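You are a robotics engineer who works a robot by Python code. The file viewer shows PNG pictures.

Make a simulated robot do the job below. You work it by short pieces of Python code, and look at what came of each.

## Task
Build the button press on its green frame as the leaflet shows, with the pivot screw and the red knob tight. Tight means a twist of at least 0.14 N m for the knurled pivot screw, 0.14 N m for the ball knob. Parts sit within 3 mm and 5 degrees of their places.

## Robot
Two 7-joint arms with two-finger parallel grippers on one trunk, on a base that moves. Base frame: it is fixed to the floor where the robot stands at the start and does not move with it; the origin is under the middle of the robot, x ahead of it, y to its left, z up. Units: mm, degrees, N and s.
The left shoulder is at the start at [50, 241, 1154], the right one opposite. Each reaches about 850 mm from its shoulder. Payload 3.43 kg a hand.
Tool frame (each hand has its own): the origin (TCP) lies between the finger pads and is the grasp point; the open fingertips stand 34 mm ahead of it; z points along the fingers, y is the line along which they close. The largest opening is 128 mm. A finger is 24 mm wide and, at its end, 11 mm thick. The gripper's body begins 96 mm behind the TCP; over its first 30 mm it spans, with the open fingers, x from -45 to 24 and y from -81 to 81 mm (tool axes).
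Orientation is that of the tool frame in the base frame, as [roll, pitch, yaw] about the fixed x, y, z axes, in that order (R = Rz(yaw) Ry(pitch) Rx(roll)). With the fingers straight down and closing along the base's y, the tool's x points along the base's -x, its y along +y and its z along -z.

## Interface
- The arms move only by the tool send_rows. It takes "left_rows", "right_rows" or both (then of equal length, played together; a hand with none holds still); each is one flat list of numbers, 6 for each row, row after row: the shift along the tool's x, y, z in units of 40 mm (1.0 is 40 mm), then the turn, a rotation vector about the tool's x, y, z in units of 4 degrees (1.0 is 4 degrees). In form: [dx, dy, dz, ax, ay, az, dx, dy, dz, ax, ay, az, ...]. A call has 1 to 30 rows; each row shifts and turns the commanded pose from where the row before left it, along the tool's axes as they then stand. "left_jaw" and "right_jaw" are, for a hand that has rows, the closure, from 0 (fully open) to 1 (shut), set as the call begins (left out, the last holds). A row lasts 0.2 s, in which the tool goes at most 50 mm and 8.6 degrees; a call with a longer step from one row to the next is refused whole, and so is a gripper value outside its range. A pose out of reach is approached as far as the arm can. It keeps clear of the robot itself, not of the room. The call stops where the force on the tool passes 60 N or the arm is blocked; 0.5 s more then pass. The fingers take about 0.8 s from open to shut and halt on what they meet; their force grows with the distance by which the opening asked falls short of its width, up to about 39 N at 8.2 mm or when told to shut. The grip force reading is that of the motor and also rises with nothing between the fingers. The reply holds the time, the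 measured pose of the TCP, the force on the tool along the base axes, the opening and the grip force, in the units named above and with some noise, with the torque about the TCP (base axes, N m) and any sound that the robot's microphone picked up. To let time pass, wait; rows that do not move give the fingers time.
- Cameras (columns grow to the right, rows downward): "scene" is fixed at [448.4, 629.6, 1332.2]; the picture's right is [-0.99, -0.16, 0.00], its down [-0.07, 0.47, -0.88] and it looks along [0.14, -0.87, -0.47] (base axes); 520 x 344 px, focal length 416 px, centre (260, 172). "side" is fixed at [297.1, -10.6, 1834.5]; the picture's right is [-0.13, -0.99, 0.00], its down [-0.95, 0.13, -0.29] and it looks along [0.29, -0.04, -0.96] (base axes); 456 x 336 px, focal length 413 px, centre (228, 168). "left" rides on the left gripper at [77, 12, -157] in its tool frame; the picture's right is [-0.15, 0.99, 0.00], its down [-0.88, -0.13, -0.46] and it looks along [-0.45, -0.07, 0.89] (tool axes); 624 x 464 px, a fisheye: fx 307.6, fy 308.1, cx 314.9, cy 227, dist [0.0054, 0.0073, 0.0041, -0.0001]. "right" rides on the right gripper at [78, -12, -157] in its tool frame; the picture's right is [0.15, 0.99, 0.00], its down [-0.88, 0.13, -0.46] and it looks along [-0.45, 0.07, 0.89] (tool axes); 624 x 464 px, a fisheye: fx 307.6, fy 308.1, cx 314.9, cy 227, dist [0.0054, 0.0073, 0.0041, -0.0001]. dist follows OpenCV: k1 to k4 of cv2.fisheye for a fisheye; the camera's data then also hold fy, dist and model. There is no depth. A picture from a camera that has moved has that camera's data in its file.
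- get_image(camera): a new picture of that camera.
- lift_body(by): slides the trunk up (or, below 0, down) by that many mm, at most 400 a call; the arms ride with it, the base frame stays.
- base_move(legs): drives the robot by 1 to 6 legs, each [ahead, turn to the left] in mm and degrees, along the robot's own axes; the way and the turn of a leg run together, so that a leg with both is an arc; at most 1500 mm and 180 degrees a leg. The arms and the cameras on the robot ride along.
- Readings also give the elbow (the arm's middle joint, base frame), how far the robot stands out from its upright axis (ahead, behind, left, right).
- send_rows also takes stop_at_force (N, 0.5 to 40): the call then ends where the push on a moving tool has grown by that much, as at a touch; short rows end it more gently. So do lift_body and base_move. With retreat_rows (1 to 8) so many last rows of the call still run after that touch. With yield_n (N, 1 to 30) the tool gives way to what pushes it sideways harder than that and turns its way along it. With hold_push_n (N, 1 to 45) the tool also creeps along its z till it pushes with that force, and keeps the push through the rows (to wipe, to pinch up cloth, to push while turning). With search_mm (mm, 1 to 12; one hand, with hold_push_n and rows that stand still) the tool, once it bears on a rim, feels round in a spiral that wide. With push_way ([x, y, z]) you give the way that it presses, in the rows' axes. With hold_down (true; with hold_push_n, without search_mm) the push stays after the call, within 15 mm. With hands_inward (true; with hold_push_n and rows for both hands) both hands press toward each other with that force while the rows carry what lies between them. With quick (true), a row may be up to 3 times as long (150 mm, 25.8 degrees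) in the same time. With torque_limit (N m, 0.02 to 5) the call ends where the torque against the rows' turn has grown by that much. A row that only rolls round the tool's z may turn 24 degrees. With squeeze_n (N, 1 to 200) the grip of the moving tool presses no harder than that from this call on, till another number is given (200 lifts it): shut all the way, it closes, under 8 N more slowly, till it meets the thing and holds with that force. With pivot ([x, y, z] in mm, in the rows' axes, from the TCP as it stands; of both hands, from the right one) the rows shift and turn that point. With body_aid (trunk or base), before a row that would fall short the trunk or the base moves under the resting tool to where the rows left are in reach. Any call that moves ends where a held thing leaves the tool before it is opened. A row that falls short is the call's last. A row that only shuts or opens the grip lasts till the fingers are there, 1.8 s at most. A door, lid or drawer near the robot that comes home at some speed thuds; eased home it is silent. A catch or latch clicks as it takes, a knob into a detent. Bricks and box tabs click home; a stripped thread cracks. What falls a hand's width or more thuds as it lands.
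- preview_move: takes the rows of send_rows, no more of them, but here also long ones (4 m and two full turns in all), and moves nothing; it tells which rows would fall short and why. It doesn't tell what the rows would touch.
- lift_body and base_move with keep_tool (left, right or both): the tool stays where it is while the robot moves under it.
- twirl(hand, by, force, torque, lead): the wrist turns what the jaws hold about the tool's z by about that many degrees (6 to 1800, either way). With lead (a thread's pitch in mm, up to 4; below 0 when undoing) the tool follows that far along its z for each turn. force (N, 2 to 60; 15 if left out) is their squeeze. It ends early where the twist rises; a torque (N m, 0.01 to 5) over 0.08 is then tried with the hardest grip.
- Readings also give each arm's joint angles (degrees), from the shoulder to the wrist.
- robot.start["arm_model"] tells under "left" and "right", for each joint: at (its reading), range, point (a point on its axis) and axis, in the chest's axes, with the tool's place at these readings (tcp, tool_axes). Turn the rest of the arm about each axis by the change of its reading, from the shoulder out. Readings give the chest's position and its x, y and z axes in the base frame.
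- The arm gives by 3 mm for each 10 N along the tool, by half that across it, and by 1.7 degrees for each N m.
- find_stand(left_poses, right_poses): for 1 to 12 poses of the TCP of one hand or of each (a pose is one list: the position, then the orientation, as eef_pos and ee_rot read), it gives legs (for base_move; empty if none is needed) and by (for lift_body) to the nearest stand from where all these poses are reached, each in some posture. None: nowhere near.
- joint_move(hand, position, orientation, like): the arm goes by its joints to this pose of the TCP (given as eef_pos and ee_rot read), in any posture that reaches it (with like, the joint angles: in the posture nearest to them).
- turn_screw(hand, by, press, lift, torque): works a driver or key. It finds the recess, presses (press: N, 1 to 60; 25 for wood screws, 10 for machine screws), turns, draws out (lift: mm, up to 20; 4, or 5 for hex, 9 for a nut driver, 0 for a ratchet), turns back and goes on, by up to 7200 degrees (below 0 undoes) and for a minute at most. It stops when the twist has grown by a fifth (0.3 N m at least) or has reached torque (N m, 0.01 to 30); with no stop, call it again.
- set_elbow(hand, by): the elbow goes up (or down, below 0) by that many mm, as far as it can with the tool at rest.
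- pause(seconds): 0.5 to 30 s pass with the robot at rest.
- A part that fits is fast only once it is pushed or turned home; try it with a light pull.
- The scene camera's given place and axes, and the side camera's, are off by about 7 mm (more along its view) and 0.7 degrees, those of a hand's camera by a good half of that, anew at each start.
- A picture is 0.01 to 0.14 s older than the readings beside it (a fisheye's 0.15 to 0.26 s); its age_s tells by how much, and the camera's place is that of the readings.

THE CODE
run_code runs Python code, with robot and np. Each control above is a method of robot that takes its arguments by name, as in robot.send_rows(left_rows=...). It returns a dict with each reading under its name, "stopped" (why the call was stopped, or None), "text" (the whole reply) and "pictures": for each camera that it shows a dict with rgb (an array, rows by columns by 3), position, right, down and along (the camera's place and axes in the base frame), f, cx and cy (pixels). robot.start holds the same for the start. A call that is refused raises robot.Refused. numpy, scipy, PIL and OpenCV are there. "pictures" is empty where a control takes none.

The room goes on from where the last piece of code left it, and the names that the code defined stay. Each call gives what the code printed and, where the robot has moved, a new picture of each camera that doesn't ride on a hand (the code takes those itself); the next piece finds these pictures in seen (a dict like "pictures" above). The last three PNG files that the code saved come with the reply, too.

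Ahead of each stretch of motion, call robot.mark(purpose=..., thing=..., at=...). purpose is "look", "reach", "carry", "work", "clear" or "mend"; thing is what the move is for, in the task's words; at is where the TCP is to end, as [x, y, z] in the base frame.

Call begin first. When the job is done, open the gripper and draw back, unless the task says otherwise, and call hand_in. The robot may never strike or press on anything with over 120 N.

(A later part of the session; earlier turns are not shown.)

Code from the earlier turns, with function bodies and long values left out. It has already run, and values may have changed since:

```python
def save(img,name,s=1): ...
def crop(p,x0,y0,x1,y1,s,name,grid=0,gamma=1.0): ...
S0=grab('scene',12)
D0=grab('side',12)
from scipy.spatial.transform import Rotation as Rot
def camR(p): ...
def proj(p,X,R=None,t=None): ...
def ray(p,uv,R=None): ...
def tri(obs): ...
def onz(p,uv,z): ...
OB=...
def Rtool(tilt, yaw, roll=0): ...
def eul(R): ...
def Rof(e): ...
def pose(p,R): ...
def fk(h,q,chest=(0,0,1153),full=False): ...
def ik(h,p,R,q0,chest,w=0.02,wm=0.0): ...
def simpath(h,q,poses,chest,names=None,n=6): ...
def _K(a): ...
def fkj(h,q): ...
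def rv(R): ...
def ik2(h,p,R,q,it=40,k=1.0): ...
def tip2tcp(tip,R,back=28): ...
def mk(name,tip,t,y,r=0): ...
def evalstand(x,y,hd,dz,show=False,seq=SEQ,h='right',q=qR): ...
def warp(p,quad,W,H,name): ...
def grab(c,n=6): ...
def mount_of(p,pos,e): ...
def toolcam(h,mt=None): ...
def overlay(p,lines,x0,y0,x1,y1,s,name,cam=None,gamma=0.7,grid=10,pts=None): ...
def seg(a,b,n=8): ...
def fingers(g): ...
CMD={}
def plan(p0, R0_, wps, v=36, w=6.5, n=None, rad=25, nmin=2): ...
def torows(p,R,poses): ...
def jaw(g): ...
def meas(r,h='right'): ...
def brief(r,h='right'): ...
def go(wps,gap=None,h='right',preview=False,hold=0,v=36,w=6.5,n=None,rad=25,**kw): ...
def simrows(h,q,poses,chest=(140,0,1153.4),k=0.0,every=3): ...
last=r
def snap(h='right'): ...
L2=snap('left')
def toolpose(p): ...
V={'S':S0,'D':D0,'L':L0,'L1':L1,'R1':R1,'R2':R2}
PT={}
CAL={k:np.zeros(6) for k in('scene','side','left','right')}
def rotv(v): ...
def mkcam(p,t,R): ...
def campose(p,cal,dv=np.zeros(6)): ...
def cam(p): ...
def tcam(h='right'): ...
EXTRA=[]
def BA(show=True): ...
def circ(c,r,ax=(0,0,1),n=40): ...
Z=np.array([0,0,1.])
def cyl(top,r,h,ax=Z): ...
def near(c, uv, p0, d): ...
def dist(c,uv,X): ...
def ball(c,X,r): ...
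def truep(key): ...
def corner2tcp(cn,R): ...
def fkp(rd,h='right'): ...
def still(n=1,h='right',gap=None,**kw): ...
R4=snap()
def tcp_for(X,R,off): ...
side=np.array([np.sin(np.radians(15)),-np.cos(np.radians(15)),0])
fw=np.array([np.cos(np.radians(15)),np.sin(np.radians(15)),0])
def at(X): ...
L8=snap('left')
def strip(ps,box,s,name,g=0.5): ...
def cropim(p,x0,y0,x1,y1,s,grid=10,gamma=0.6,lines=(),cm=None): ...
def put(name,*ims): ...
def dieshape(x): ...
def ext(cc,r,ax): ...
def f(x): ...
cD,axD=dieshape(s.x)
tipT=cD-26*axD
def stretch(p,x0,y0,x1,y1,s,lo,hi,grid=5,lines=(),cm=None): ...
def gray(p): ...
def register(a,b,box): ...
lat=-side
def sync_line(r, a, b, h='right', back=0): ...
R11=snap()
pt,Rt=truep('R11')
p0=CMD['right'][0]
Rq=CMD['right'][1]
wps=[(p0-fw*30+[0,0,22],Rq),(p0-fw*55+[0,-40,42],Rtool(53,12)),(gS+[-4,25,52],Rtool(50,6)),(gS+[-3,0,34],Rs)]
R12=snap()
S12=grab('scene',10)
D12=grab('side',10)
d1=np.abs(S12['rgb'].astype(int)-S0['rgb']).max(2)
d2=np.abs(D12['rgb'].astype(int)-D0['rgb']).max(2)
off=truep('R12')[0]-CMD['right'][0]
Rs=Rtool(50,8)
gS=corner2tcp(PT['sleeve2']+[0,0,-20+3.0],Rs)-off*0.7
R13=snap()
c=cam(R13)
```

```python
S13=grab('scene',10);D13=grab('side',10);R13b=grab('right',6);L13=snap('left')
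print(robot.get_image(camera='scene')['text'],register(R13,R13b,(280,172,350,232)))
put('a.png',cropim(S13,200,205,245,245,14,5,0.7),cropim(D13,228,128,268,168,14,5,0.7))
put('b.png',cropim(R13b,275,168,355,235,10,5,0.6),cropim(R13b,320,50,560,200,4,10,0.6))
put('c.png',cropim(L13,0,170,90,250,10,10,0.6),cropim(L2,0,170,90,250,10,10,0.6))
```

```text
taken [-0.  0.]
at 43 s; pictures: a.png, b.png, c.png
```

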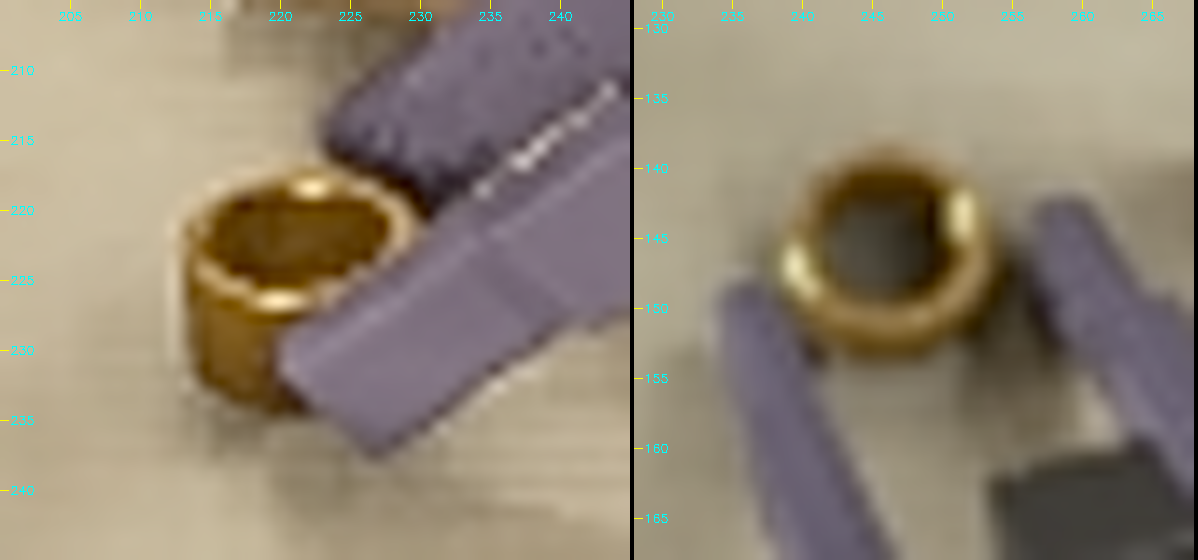

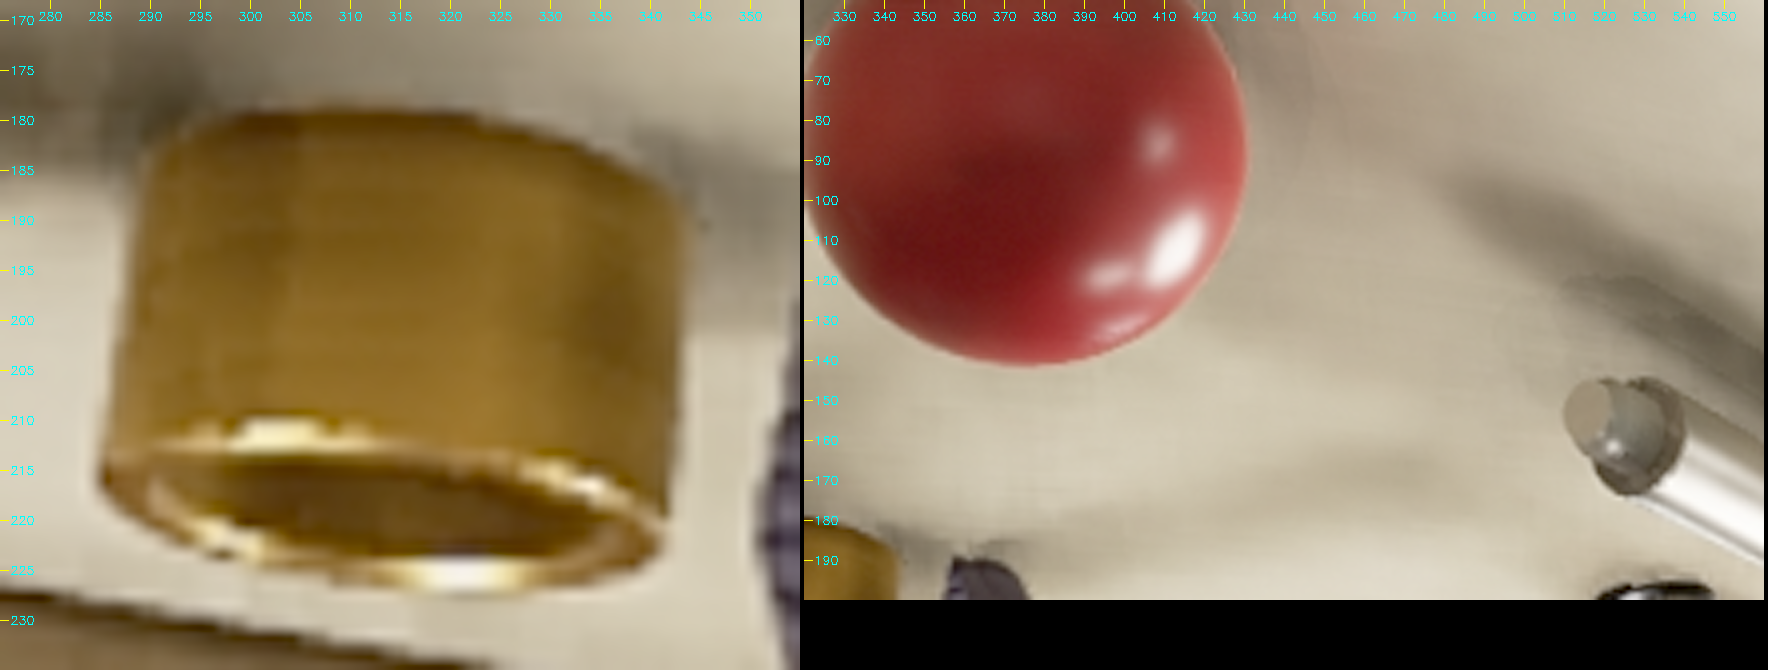

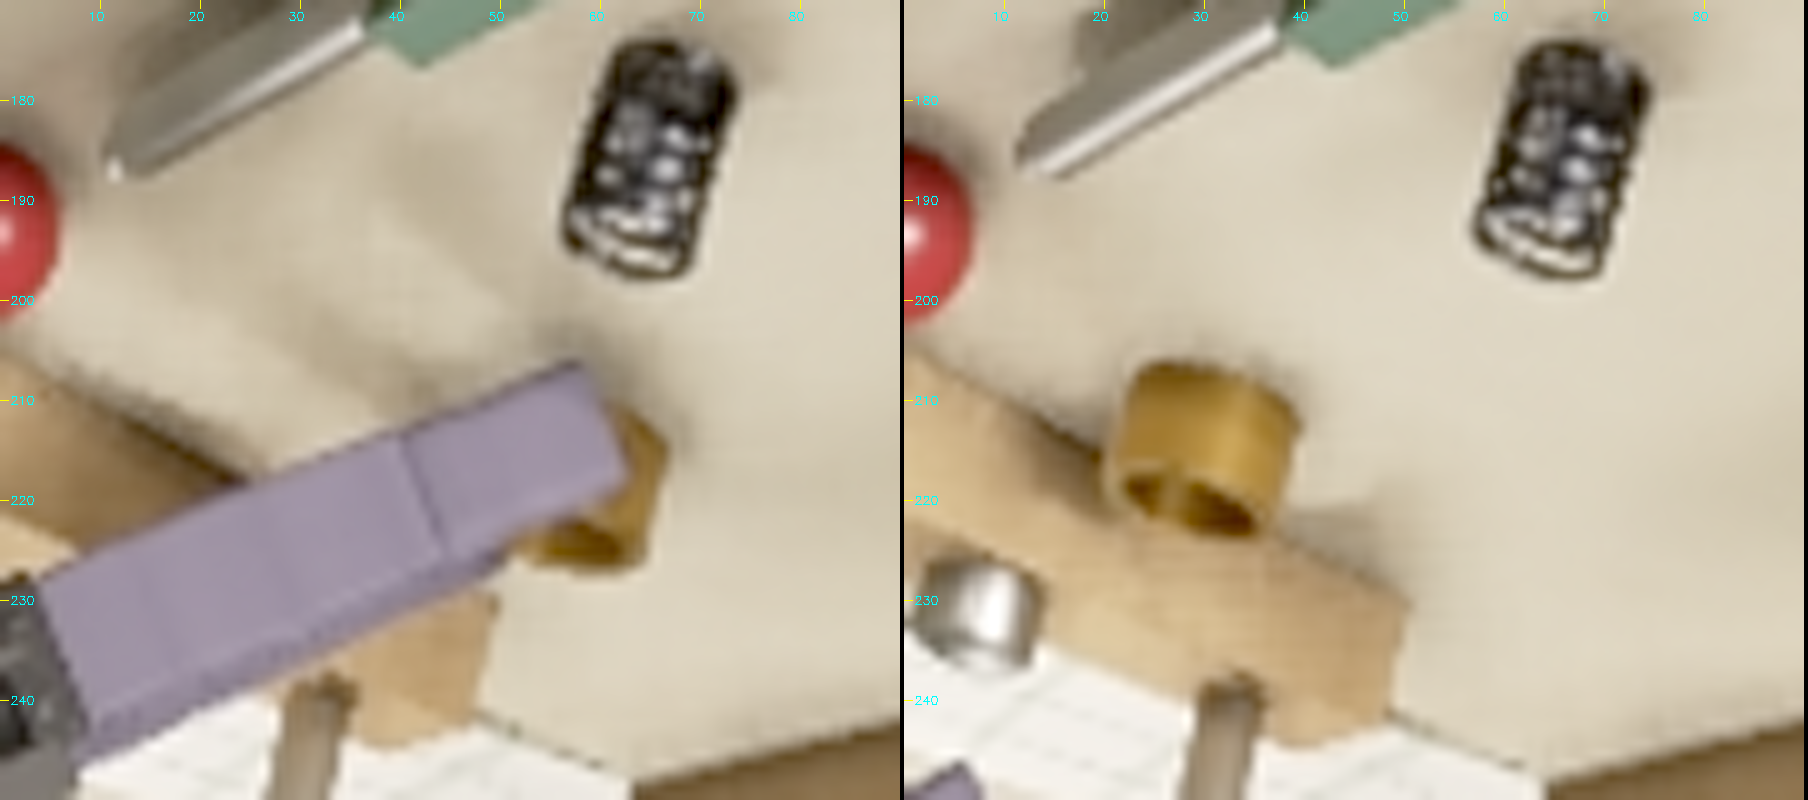

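```python
c13=cam(R13);cs=cam(S0);cd=cam(D0)
for nm,obs in(('t43',[(cs,(221.2,221.8)),(cd,(245.9,145.2)),(c13,(313.2,219.0))]),('t41',[(cs,(226.9,222.4)),(cd,(247.1,149.9)),(cam(R12),(365,185.5))]),('t0',[(cs,OB['S']['sleeve']),(cd,OB['D']['sleeve']),(cam(R4),OB['R4']['sleeve'])])):
    X=tri(obs);print(nm,X,[(proj(p,X)[0]-uv).round(1) for p,uv in obs],'fixed only',tri(obs[:2]))
print(R13['tp'][0]-CMD['right'][0],R13['age_s'])
for n in('ball','tip','spring'): print(n,proj(c13,PT[n]))
X=tri([(cs,(221.2,221.8)),(cd,(245.9,145.2)),(c13,(313.2,219.0))])
put('a.png',cropim(R13b,275,160,355,235,10,5,0.6,cyl(X,18.5,20)+[circ(X,14.3)],c13),cropim(S13,200,205,245,245,14,5,0.7,cyl(X,18.5,20),cs))
```

```text
t43 [ 655.48 -110.85  802.51] [array([ 0.1, -0.2]), array([ 0. , -0.2]), array([ 0.8, -0.6])] fixed only [ 655.45 -110.7   802.05]
t41 [ 643.48 -114.02  799.01] [array([0. , 0.2]), array([ 0.6, -0.4]), array([2.2, 0.1])] fixed only [ 642.56 -111.98  800.83]
t0 [ 614.37 -159.47  801.39] [array([0.1, 0.3]), array([ 0.2, -0. ]), array([-0.1,  0.9])] fixed only [ 614.23 -158.89  802.62]
[-0.62  0.73  0.19] 0.192
ball [[372.79  83.03]]
tip [[515.49 151.2 ]]
spring [[534.11 240.97]]
at 43 s; pictures: a.png
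```

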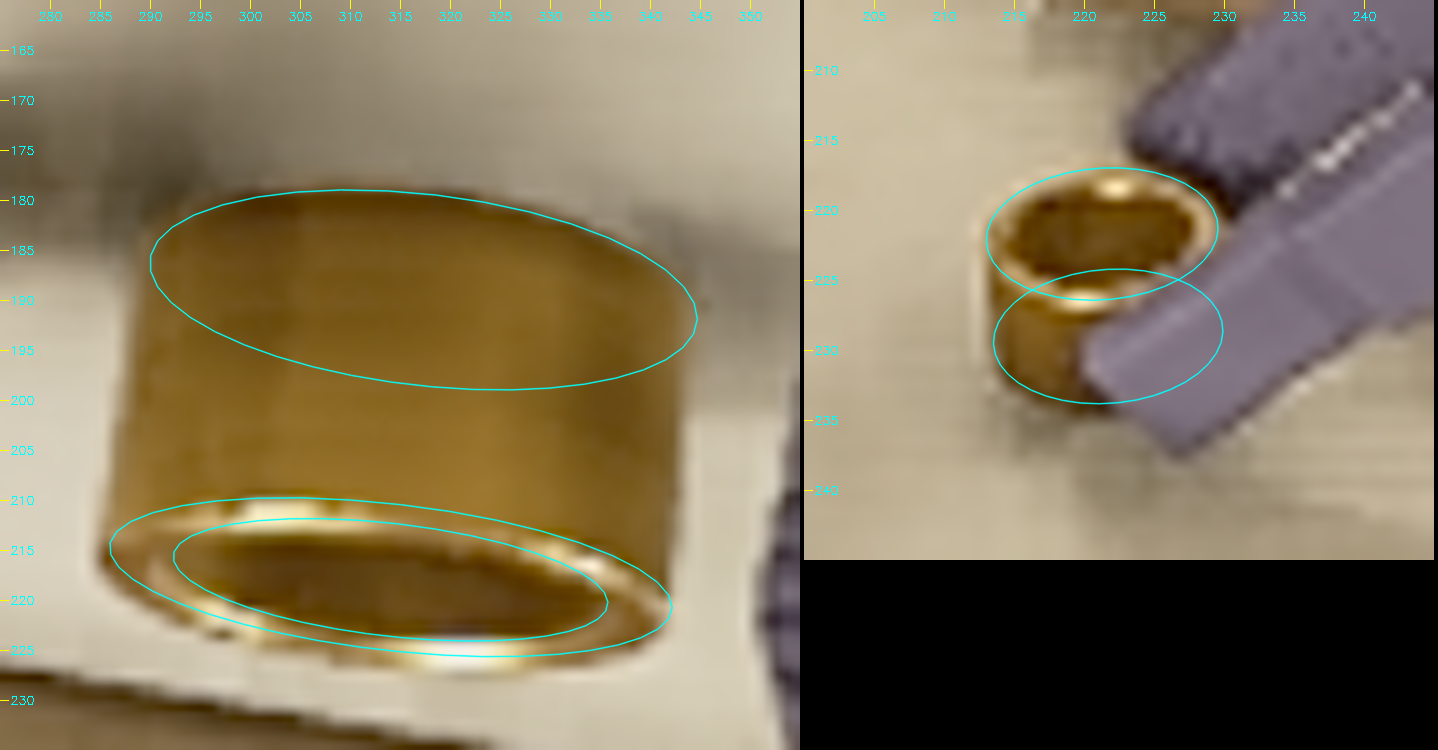

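```python
for k in('S','D','R12'): OB[k].pop('sleeve2')
EXTRA[1]=lambda pt:np.r_[(pt['die2']-pt['hole']-[0,0,14.2])/0.3,(pt['sleeve3'][2]-pt['sleeve'][2])/0.2]
OB['S']['sleeve3']=(221.2,221.8);OB['D']['sleeve3']=(245.9,145.2)
V['R13']=R13;OB['R13']=dict(sleeve3=(313.2,218.8),die2=(445.2,270.8),cNR=(440.8,246.3),tip=(517,152.5),spring=(535,242.3),cNL=(539.7,263.7))
BA(True)
off=truep('R13')[0]-CMD['right'][0];print(off)
gS=corner2tcp(PT['sleeve3']+[0,0,-20+3.0],Rs)-off;print(gS-CMD['right'][0])
robot.mark(purpose='reach',thing='brass sleeve',at=[float(x) for x in gS])
r=go([(gS,Rs)],n=2,hold=2)
R14=snap();c=cam(R14)
put('a.png',cropim(R14,250,120,380,240,8,10,0.6,cyl(PT['sleeve3'],18.5,20)+[circ(PT['sleeve3'],14.3)],c),cropim(R14,400,170,580,330,4,10,0.6,cyl(PT['die2'],13.7,14.3)+cyl(PT['spring'],11,30),c))
```

```text
scene [-3.01  8.1   4.29  0.32 -0.14  0.17] [2.58 2.02 2.21 0.14 0.15 0.16]
side [-2.18  0.15  1.01 -0.25  0.19  0.21] [3.4  3.48 2.21 0.19 0.19 0.11]
left [-1.38  0.94 -3.4  -0.19 -0.22  0.09] [1.39 1.3  1.14 0.15 0.14 0.09]
right [-3.55  1.59  6.98 -0.02  0.05  0.4 ] [0.44 0.33 1.01 0.13 0.08 0.09]
finger offset 1.3176803001390849
hole [722.67  45.16 800.44] [0.92 0.45 0.49]
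guide [722.7   45.18 919.86] [0.92 0.48 0.6 ]
bNR [692.41  18.38 804.07] [0.92 0.4  0.48]
bNL [699.27 151.21 804.21] [0.93 0.59 0.51]
bFR [749.48  14.85 803.74] [1.04 0.42 0.48]
piv [711.05 122.49 972.68] [0.94 0.67 0.61]
ram [ 662.83 -231.15  888.01] [1.06 0.44 0.59]
die [ 598.84 -227.72  824.21] [1.08 0.42 0.69]
screw [ 533.79 -224.25  824.67] [0.95 0.42 0.75]
sleeve [ 613.19 -159.68  801.83] [0.98 0.45 0.6 ]
ball [ 528.85 -124.84  794.79] [0.93 0.46 0.75]
spring [589.52  20.46 810.18] [0.9  0.55 0.6 ]
tip [531.66 -64.77 798.01] [0.91 0.54 0.7 ]
tc [ 469.27 -275.11  777.79] [1.11 1.39 1.83]
cNR [680.99   8.11 800.15] [0.93 0.39 0.49]
cNL [689.08 165.73 800.3 ] [0.93 0.64 0.54]
fk1 [710.57 105.52 987.66] [0.98 0.72 0.65]
fk2 [712.67 145.99 987.68] [0.95 0.71 0.65]
die2 [722.71  45.23 814.77] [0.95 0.5  0.5 ]
sleeve3 [ 655.66 -111.43  801.95] [1.18 0.49 0.59]
S rms 0.25  []
D rms 0.21  []
L rms 0.27 [ 0.3   0.13 -0.11  0.04 -0.02 -0.01] []
L1 rms 0.25 [-0.73  0.17  0.02 -0.02  0.05 -0.04] []
R1 rms 0.50 [-0.03  0.3   0.14  0.03 -0.02  0.02] [('bFR', [np.float64(-0.9), np.float64(0.8)]), ('spring', [np.float64(1.3), np.float64(0.3)])]
R2 rms 0.31 [ 0.21 -0.8  -0.38 -0.06 -0.   -0.06] [('fk1', [np.float64(-1.1), np.float64(0.2)])]
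R4 rms 0.17 [ 0.43 -0.26  0.01  0.01  0.02  0.  ] []
R5 rms 0.24 [ 0.17  0.24  0.7   0.02 -0.01 -0.01] []
R6 rms 0.27 [-0.19  0.07  0.75  0.04 -0.   -0.  ] []
R8 rms 0.69 [ 0.26 -0.38  0.03 -0.08  0.02  0.09] [('cNR', [np.float64(-0.5), np.float64(1.0)]), ('bNL', [np.float64(0.5), np.float64(-1.3)])]
R7 rms 0.27 [ 0.1   0.13 -0.05  0.    0.01 -0.  ] []
L8 rms 0.24 [ 0.11 -0.28  0.45 -0.06 -0.02  0.01] []
R9 rms 0.18 [-0.66  0.94 -0.55  0.04  0.01 -0.  ] []
R10 rms 0.18 [-0.35  0.09 -0.65  0.01 -0.01 -0.01] []
R11 rms 0.24 [-0.13 -0.77 -0.2  -0.   -0.02 -0.01] []
R12 rms 0.27 [ 0.08  0.36  0.56 -0.01  0.02  0.01] []
R13 rms 0.22 [ 0.32 -0.07 -0.74  0.04 -0.   -0.02] []
F rms 0.48  [(3, [np.float64(-0.5), np.float64(0.9)])]
[-0.3   0.66 -0.55]
[12.69  3.8   2.38]
right t 43.7 stop None pos [ 636.7 -114.   815.8] meas-cmd [-1.11  0.64 -0.74] [-0.3   0.26  0.09] F [0.2, 0.8, 0.9] T [0.0, 0.0, 0.02] gap 51.6 grip 0.2 q [23.2, 32.0, -53.3, 119.3, -1.1, -73.8, 54.1] chest [140.7, -0.1, 1154.9]
{"right joints allow a turn about the tool's z of": [110.0, -300.0]}
at 44 s; pictures: scene, side, a.png
```

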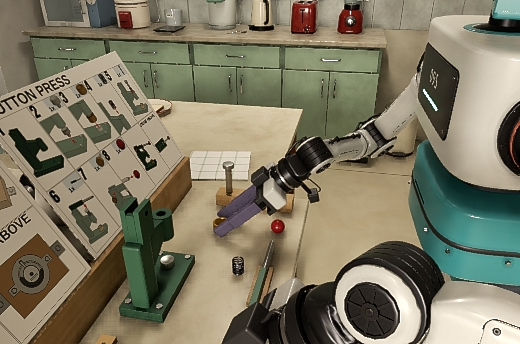

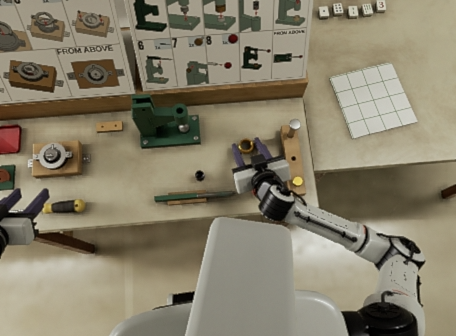

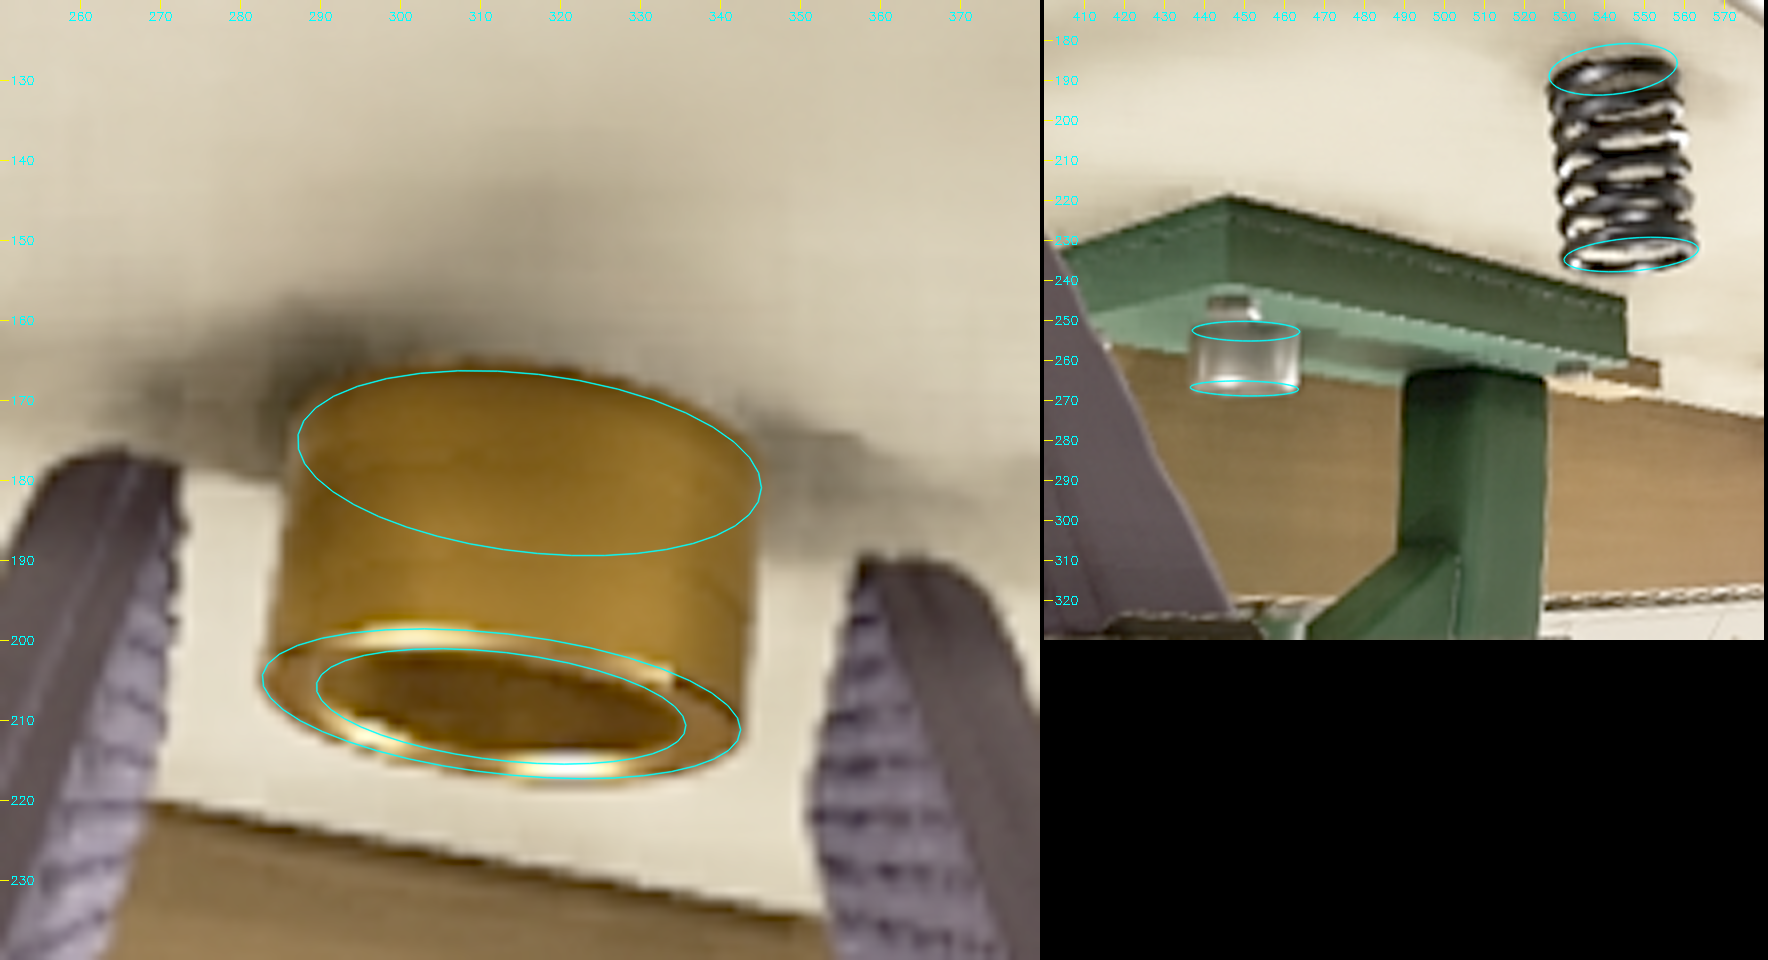

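```python
V['R14']=R14;OB['R14']=dict(sleeve3=(312.6,207.9),die2=(450.2,267),cNR=(445.8,240.5),spring=(546.5,234),cNL=(546,261.6))
r=still(2,gap=0,squeeze_n=35)
R15=snap();print('sleeve shift',register(R14,R15,(292,160,336,222)),'frame shift',register(R14,R15,(420,210,540,300)))
BA(False);pt,Rt=truep('R14');slT=Rt.T@(PT['sleeve3']-pt);print(slT,PT['hole']);slT[1]=0
Rp=Rtool(50,15);off=np.array([0.0,0.3,0.2])
def at(X): return tcp_for(X,Rp,slT)-off
H=PT['hole']+[0,0,21+14.3+3.5]
p0=CMD['right'][0]
wps=[(p0+[0,0,30],Rs),(at(H+side*75-fw*22+[0,0,4]),Rtool(50,13)),(at(H+side*12-fw*16),Rp),(at(H),Rp)]
print(go(wps,preview=True,v=26))
robot.mark(purpose='carry',thing='brass sleeve',at=[float(x) for x in at(PT['hole']+[0,0,21])])
r=go(wps,v=26,hold=2,rad=12)
R16=snap();L16=snap('left');S16=grab('scene');c=cam(R16);pt,Rt=R16['tp']
put('a.png',cropim(R16,250,115,380,235,8,10,0.5,cyl(pt+Rt@slT,18.5,21)+cyl(PT['die2'],13.7,14.3),c),cropim(L16,100,195,155,255,13,5,0.45))
put('b.png',cropim(R16,240,90,490,280,5,10,0.5),cropim(S16,145,225,205,285,10,5,0.6))
```

```text
right t 44.9 stop None pos [ 636.6 -114.   815.8] meas-cmd [-1.21  0.64 -0.74] [-0.3   0.26  0.09] F [0.4, 0.1, 0.1] T [0.01, -0.02, 0.0] gap 36.7 grip 32.9 q [23.1, 32.0, -53.3, 119.3, -1.1, -73.8, 54.1] chest [140.7, -0.1, 1154.9]
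{"right joints allow a turn about the tool's z of": [110.0, -300.0]}
sleeve shift [ 0.46 -0.17] frame shift [-0.21 -0.17]
[-0.8   0.02 23.63] [722.7   45.19 800.4 ]
every row is in reach
right t 47.5 stop None pos [704.1  40.2 853. ] meas-cmd [-0.62  0.13 -0.58] [-0.12 -0.03 -0.25] F [0.3, -0.6, -0.4] T [0.04, 0.06, 0.03] gap 36.7 grip 33.6 q [39.3, 6.7, -58.3, 95.5, 1.1, -75.0, 48.1] chest [140.8, -0.1, 1154.4]
{"right joints allow a turn about the tool's z of": [80.0, -300.0]}
at 48 s; pictures: scene, side, a.png, b.png
```

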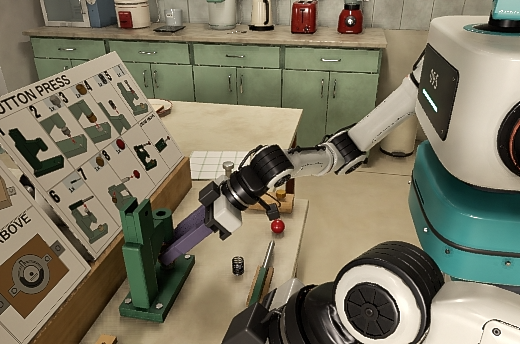

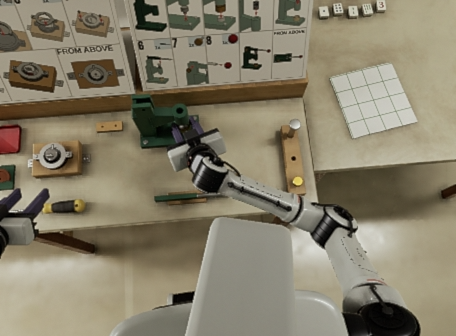

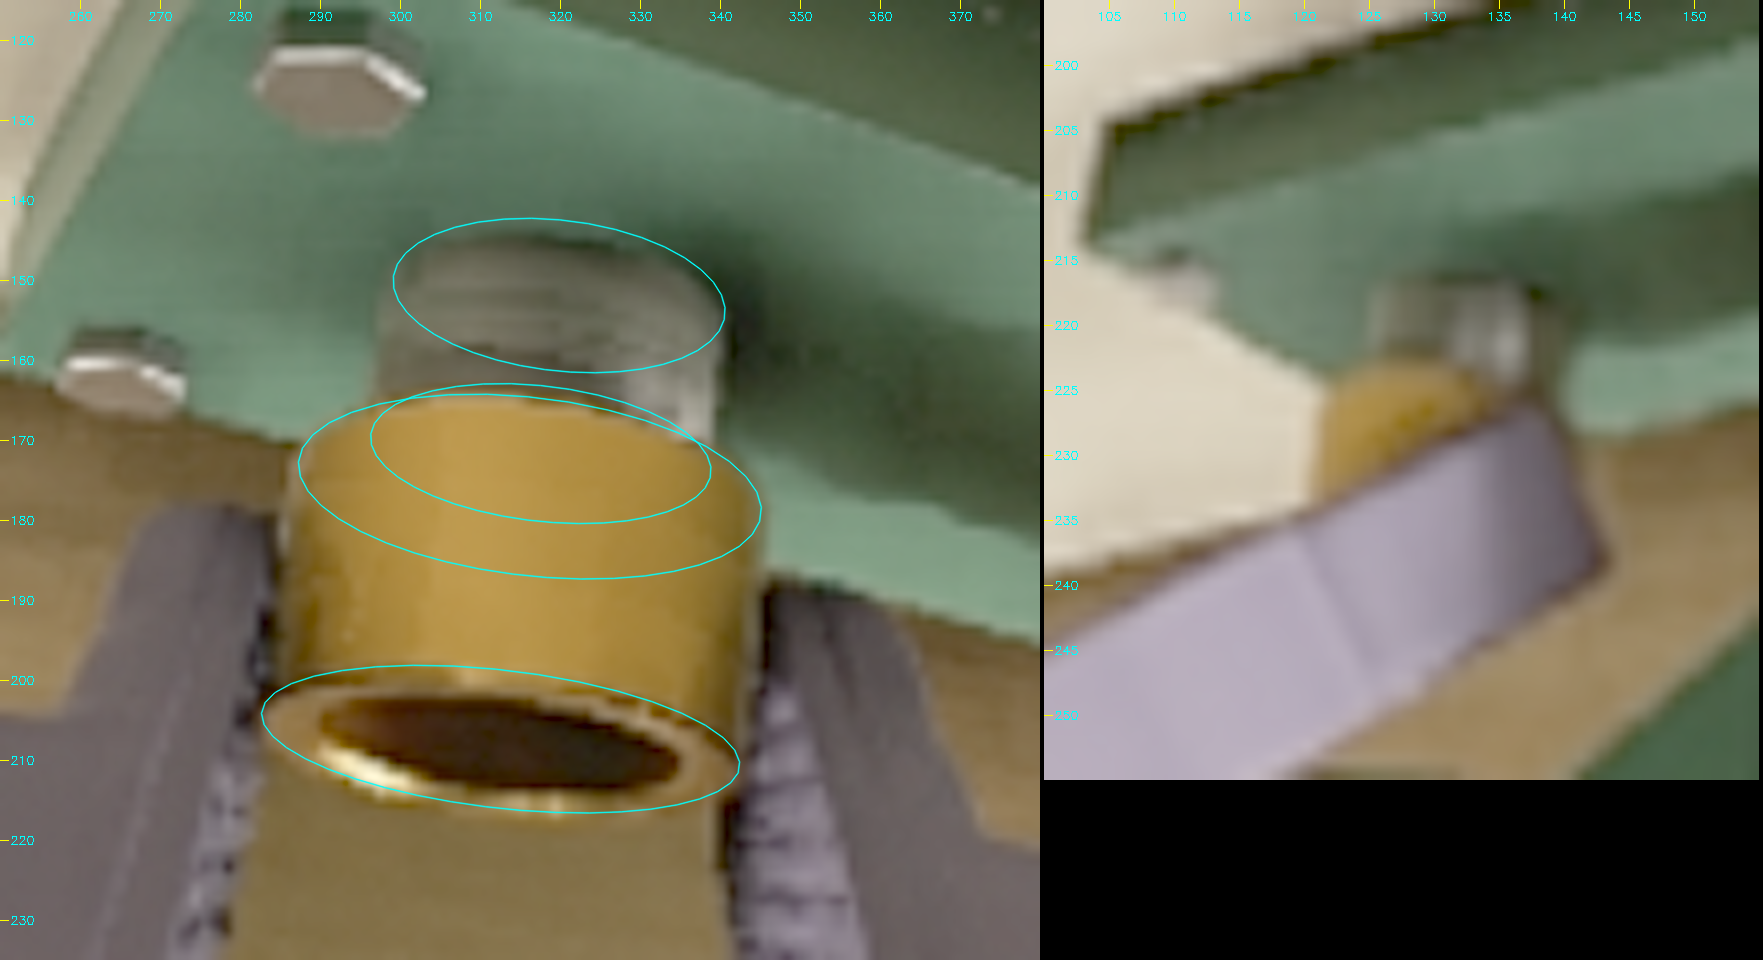

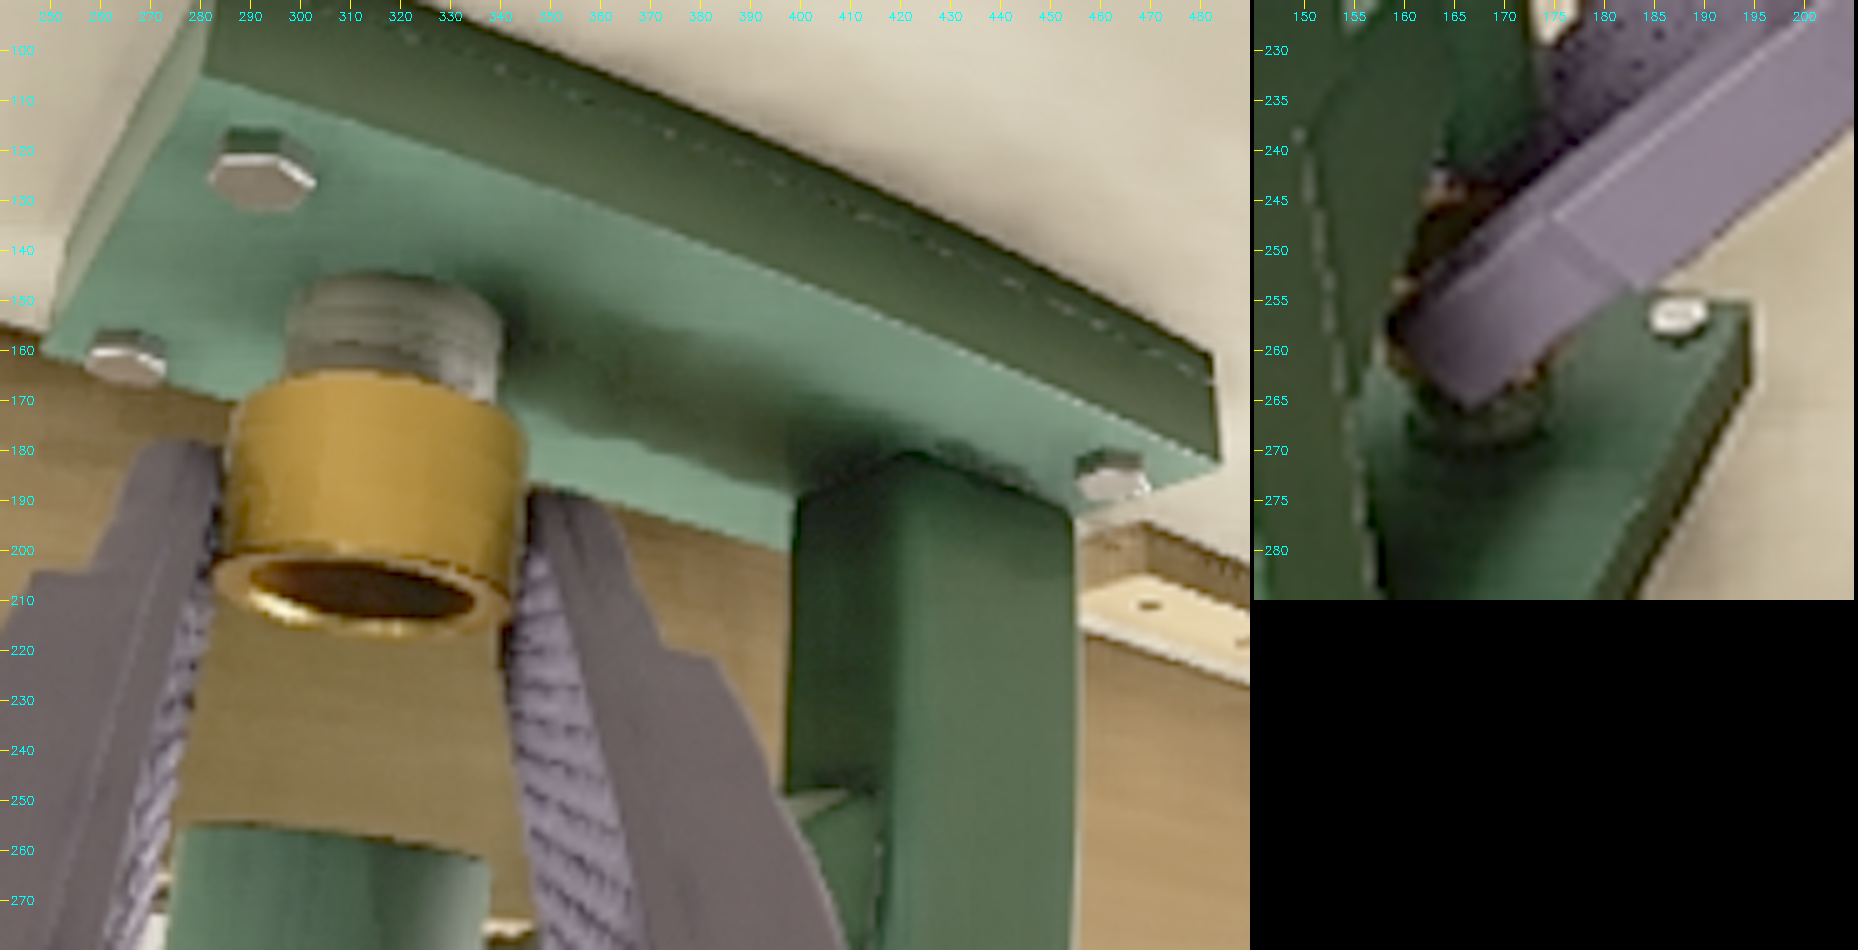

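```python
V['R16']=R16;OB['R16']=dict(bNR=(292.3,126.6),bFR=(265.2,163.3),cNR=(280.7,104.8),bNL=(462.5,186.8),cNL=(484.2,182.3));BA(False)
pt,Rt=truep('R14');slT=Rt.T@(PT['sleeve3']-pt);slT[1]+=0.3
pt,Rt=truep('R16');dn=Rs.T@(-Z);e=pt+Rt@(slT+21*dn)-PT['die2'];print(e,e@fw,e@lat,pt-CMD['right'][0],proj(cam(R16),PT['die2']-7*Z))
put('a.png',cropim(R16,280,135,355,225,10,10,0.5,cyl(pt+Rt@slT,18.5,21)+cyl(PT['die2'],13.7,14.3),cam(R16)),cropim(L16,110,208,150,245,20,5,0.45,cyl(pt+Rt@slT,18.5,21)+cyl(PT['die2'],13.7,14.3),cam(L8)))
```

```text
[-0.51 -0.19  2.62] -0.5388562971000855 -0.05600814556537565 [-0.46  0.06 -0.66] [[318.09 163.61]]
at 48 s; pictures: a.png
```

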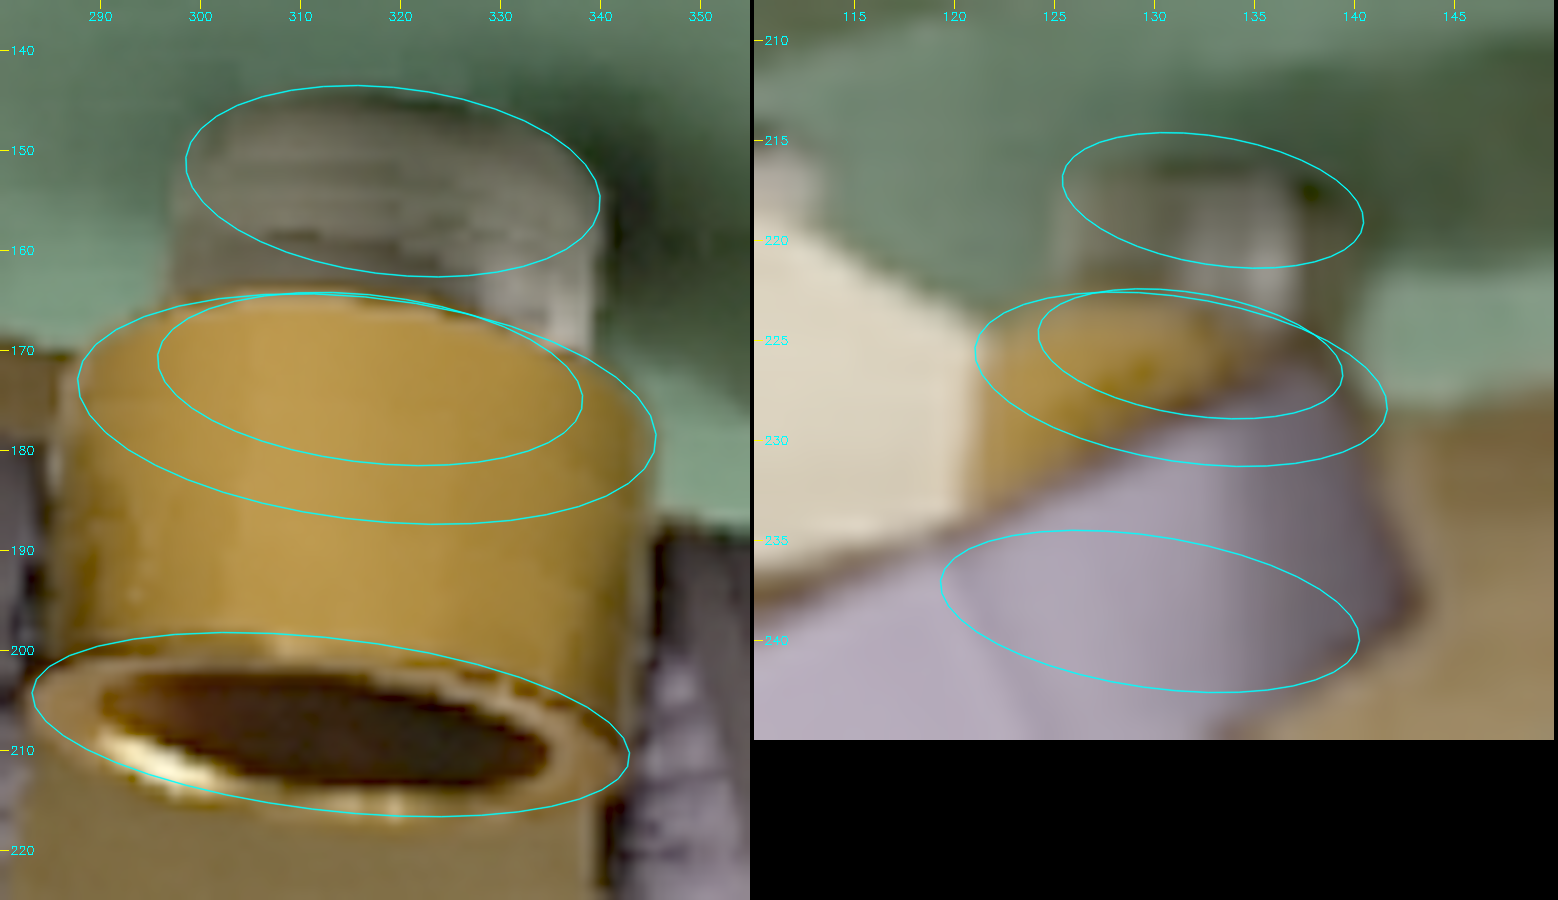

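```python
a=CMD['right'][0]+fw*0.5+lat*0.45-[0,0,0.8];b=a-[0,0,17.7]
ps=[(a,Rp)]+plan(a,Rp,[(b,Rp)],n=6)
def run(ps,h='right',gap=None,**kw):
    ar={h+'_rows':torows(*CMD[h],ps)}
    if gap is not None: ar[h+'_jaw']=jaw(gap)
    r=robot.send_rows(**ar,**kw);CMD[h]=ps[-1];brief(r,h);globals()['last']=r;return r
r=run(ps,stop_at_force=4)
if r['stopped']: sync_line(r,a,b)
print('sank',a[2]-CMD['right'][0][2])
R17=snap();L17=snap('left')
put('a.png',cropim(R17,250,115,380,235,8,10,0.5),cropim(L17,100,195,155,255,13,5,0.45))
```

```text
right t 49.7 stop stopped in row 7 (right hand): the force on the tool changed by as much as was asked; the commanded pose now lies on the row's line, as far along as the tool got pos [705.1  41.1 835.3] meas-cmd [0.01 0.47 0.22] [-0.12 -0.03 -0.25] F [0.6, -0.2, 1.0] T [-0.03, 0.01, 0.01] gap 36.7 grip 33.5 q [38.0, 6.7, -58.8, 93.6, -0.2, -72.6, 48.7] chest [140.7, -0.1, 1154.4]
{"right joints allow a turn about the tool's z of": [80.0, -300.0], 'stopped in row 7 (right hand)': "the force on the tool changed by as much as was asked; the commanded pose now lies on the row's line, as far along as the tool got"}
sank 17.47714421154444
at 50 s; pictures: scene, side, a.png
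```

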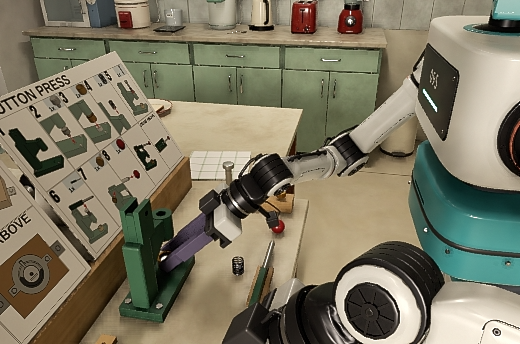

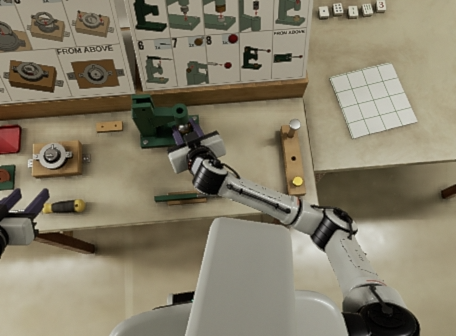

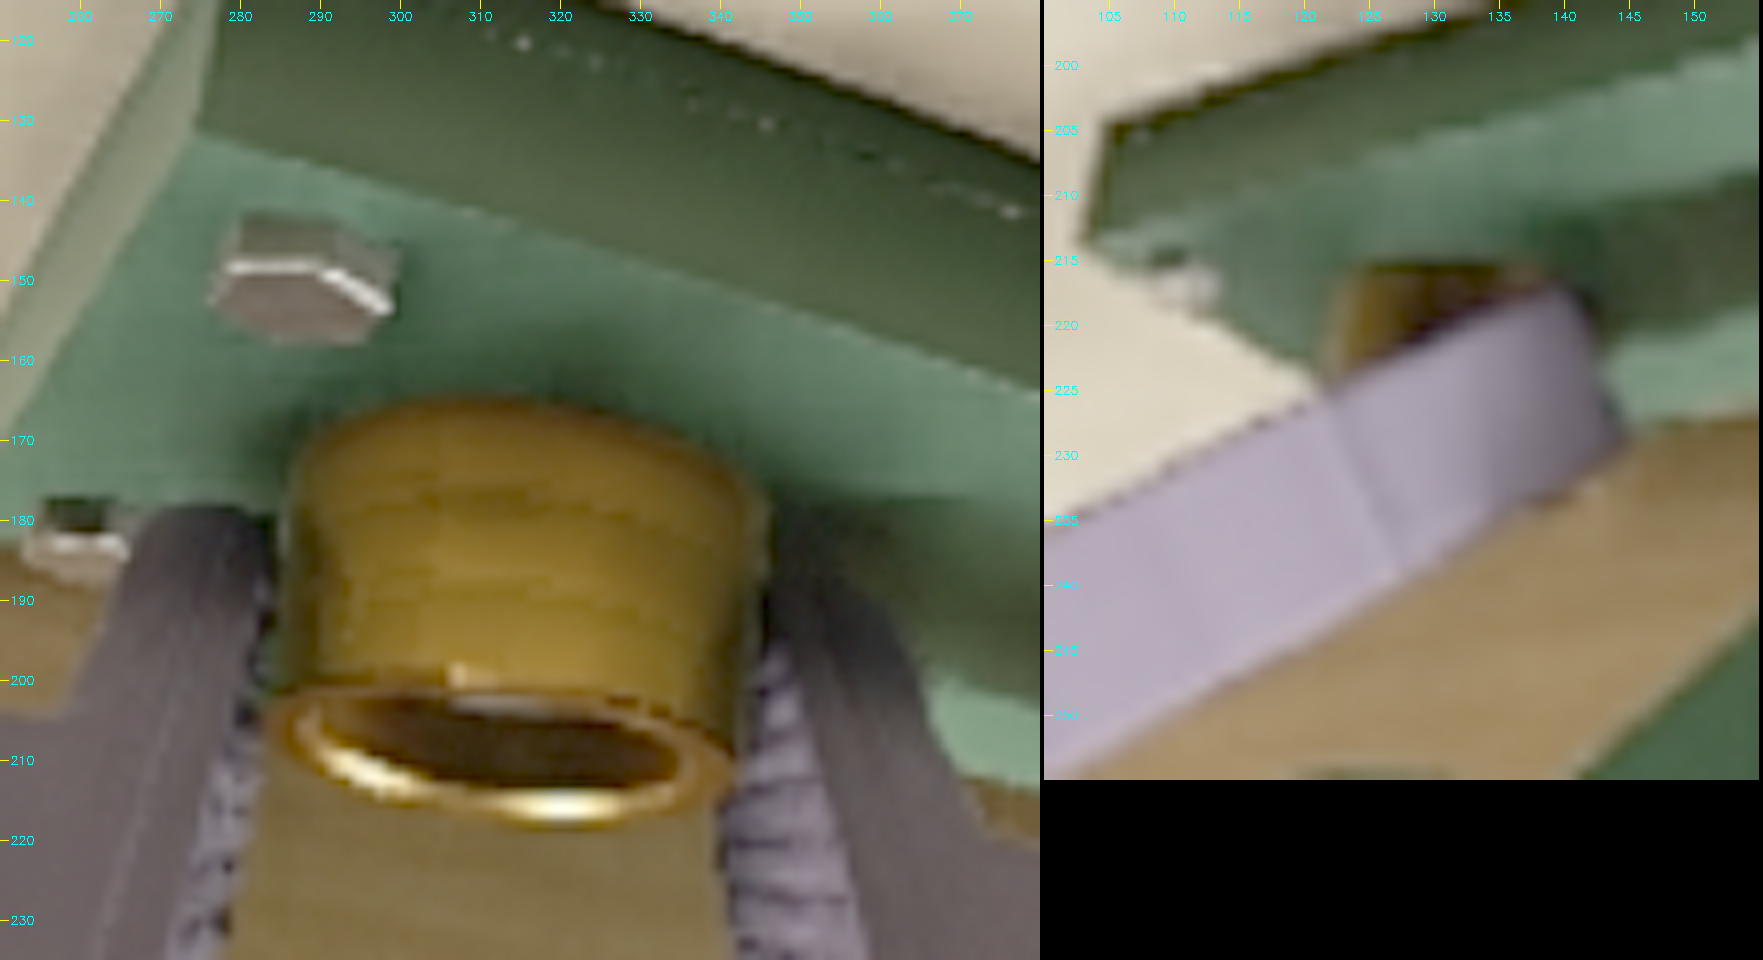

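```python
R17['wc']=0;V['R17']=R17;OB['R17']=dict(bNR=(287.8,153.2),cNR=(274.3,131.2))
Rg=Rtool(45,15)
gSp=corner2tcp(PT['spring']+[0,0,-29+8],Rg);p0=CMD['right'][0]
wps=[(p0-fw*32+[0,0,20],Rp),(gSp+fw*18+[0,0,44],Rtool(46,15)),(gSp+[0,0,32],Rg)]
print(go(wps,preview=True,v=28))
robot.mark(purpose='clear',thing='brass sleeve',at=[float(x) for x in wps[0][0]])
r=still(1,gap=49)
robot.mark(purpose='reach',thing='spring',at=[float(x) for x in gSp])
r=go(wps,v=28,hold=2,rad=18)
R18=snap();c=cam(R18)
put('a.png',cropim(R18,250,100,400,260,7,10,0.6,cyl(PT['spring'],11,29)+cyl(PT['hole']+21*Z,18.5,21),c),cropim(grab('scene'),145,225,255,285,7,10,0.6))
save(R18['rgb'],'b.png',2)
```

```text
every row is in reach
right t 50.5 stop None pos [705.1  41.2 835.3] meas-cmd [0.01 0.57 0.  ] [-0.12 -0.03 -0.25] F [-0.3, -0.6, -0.1] T [-0.02, 0.01, 0.01] gap 48.8 grip 0.0 q [38.0, 6.7, -58.8, 93.6, -0.2, -72.6, 48.7] chest [140.7, -0.1, 1154.4]
{"right joints allow a turn about the tool's z of": [80.0, -300.0]}
right t 52.4 stop None pos [574.2  15.8 855.3] meas-cmd [-0.39 -0.69  1.61] [-0.08  0.29  0.2 ] F [0.1, -0.1, -0.3] T [0.0, 0.01, -0.02] gap 48.8 grip 0.1 q [28.7, 12.0, -62.6, 120.6, -3.1, -93.8, 51.0] chest [140.7, -0.0, 1154.4]
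{"right joints allow a turn about the tool's z of": [60.0, -320.0]}
at 52 s; pictures: scene, side, a.png, b.png
```

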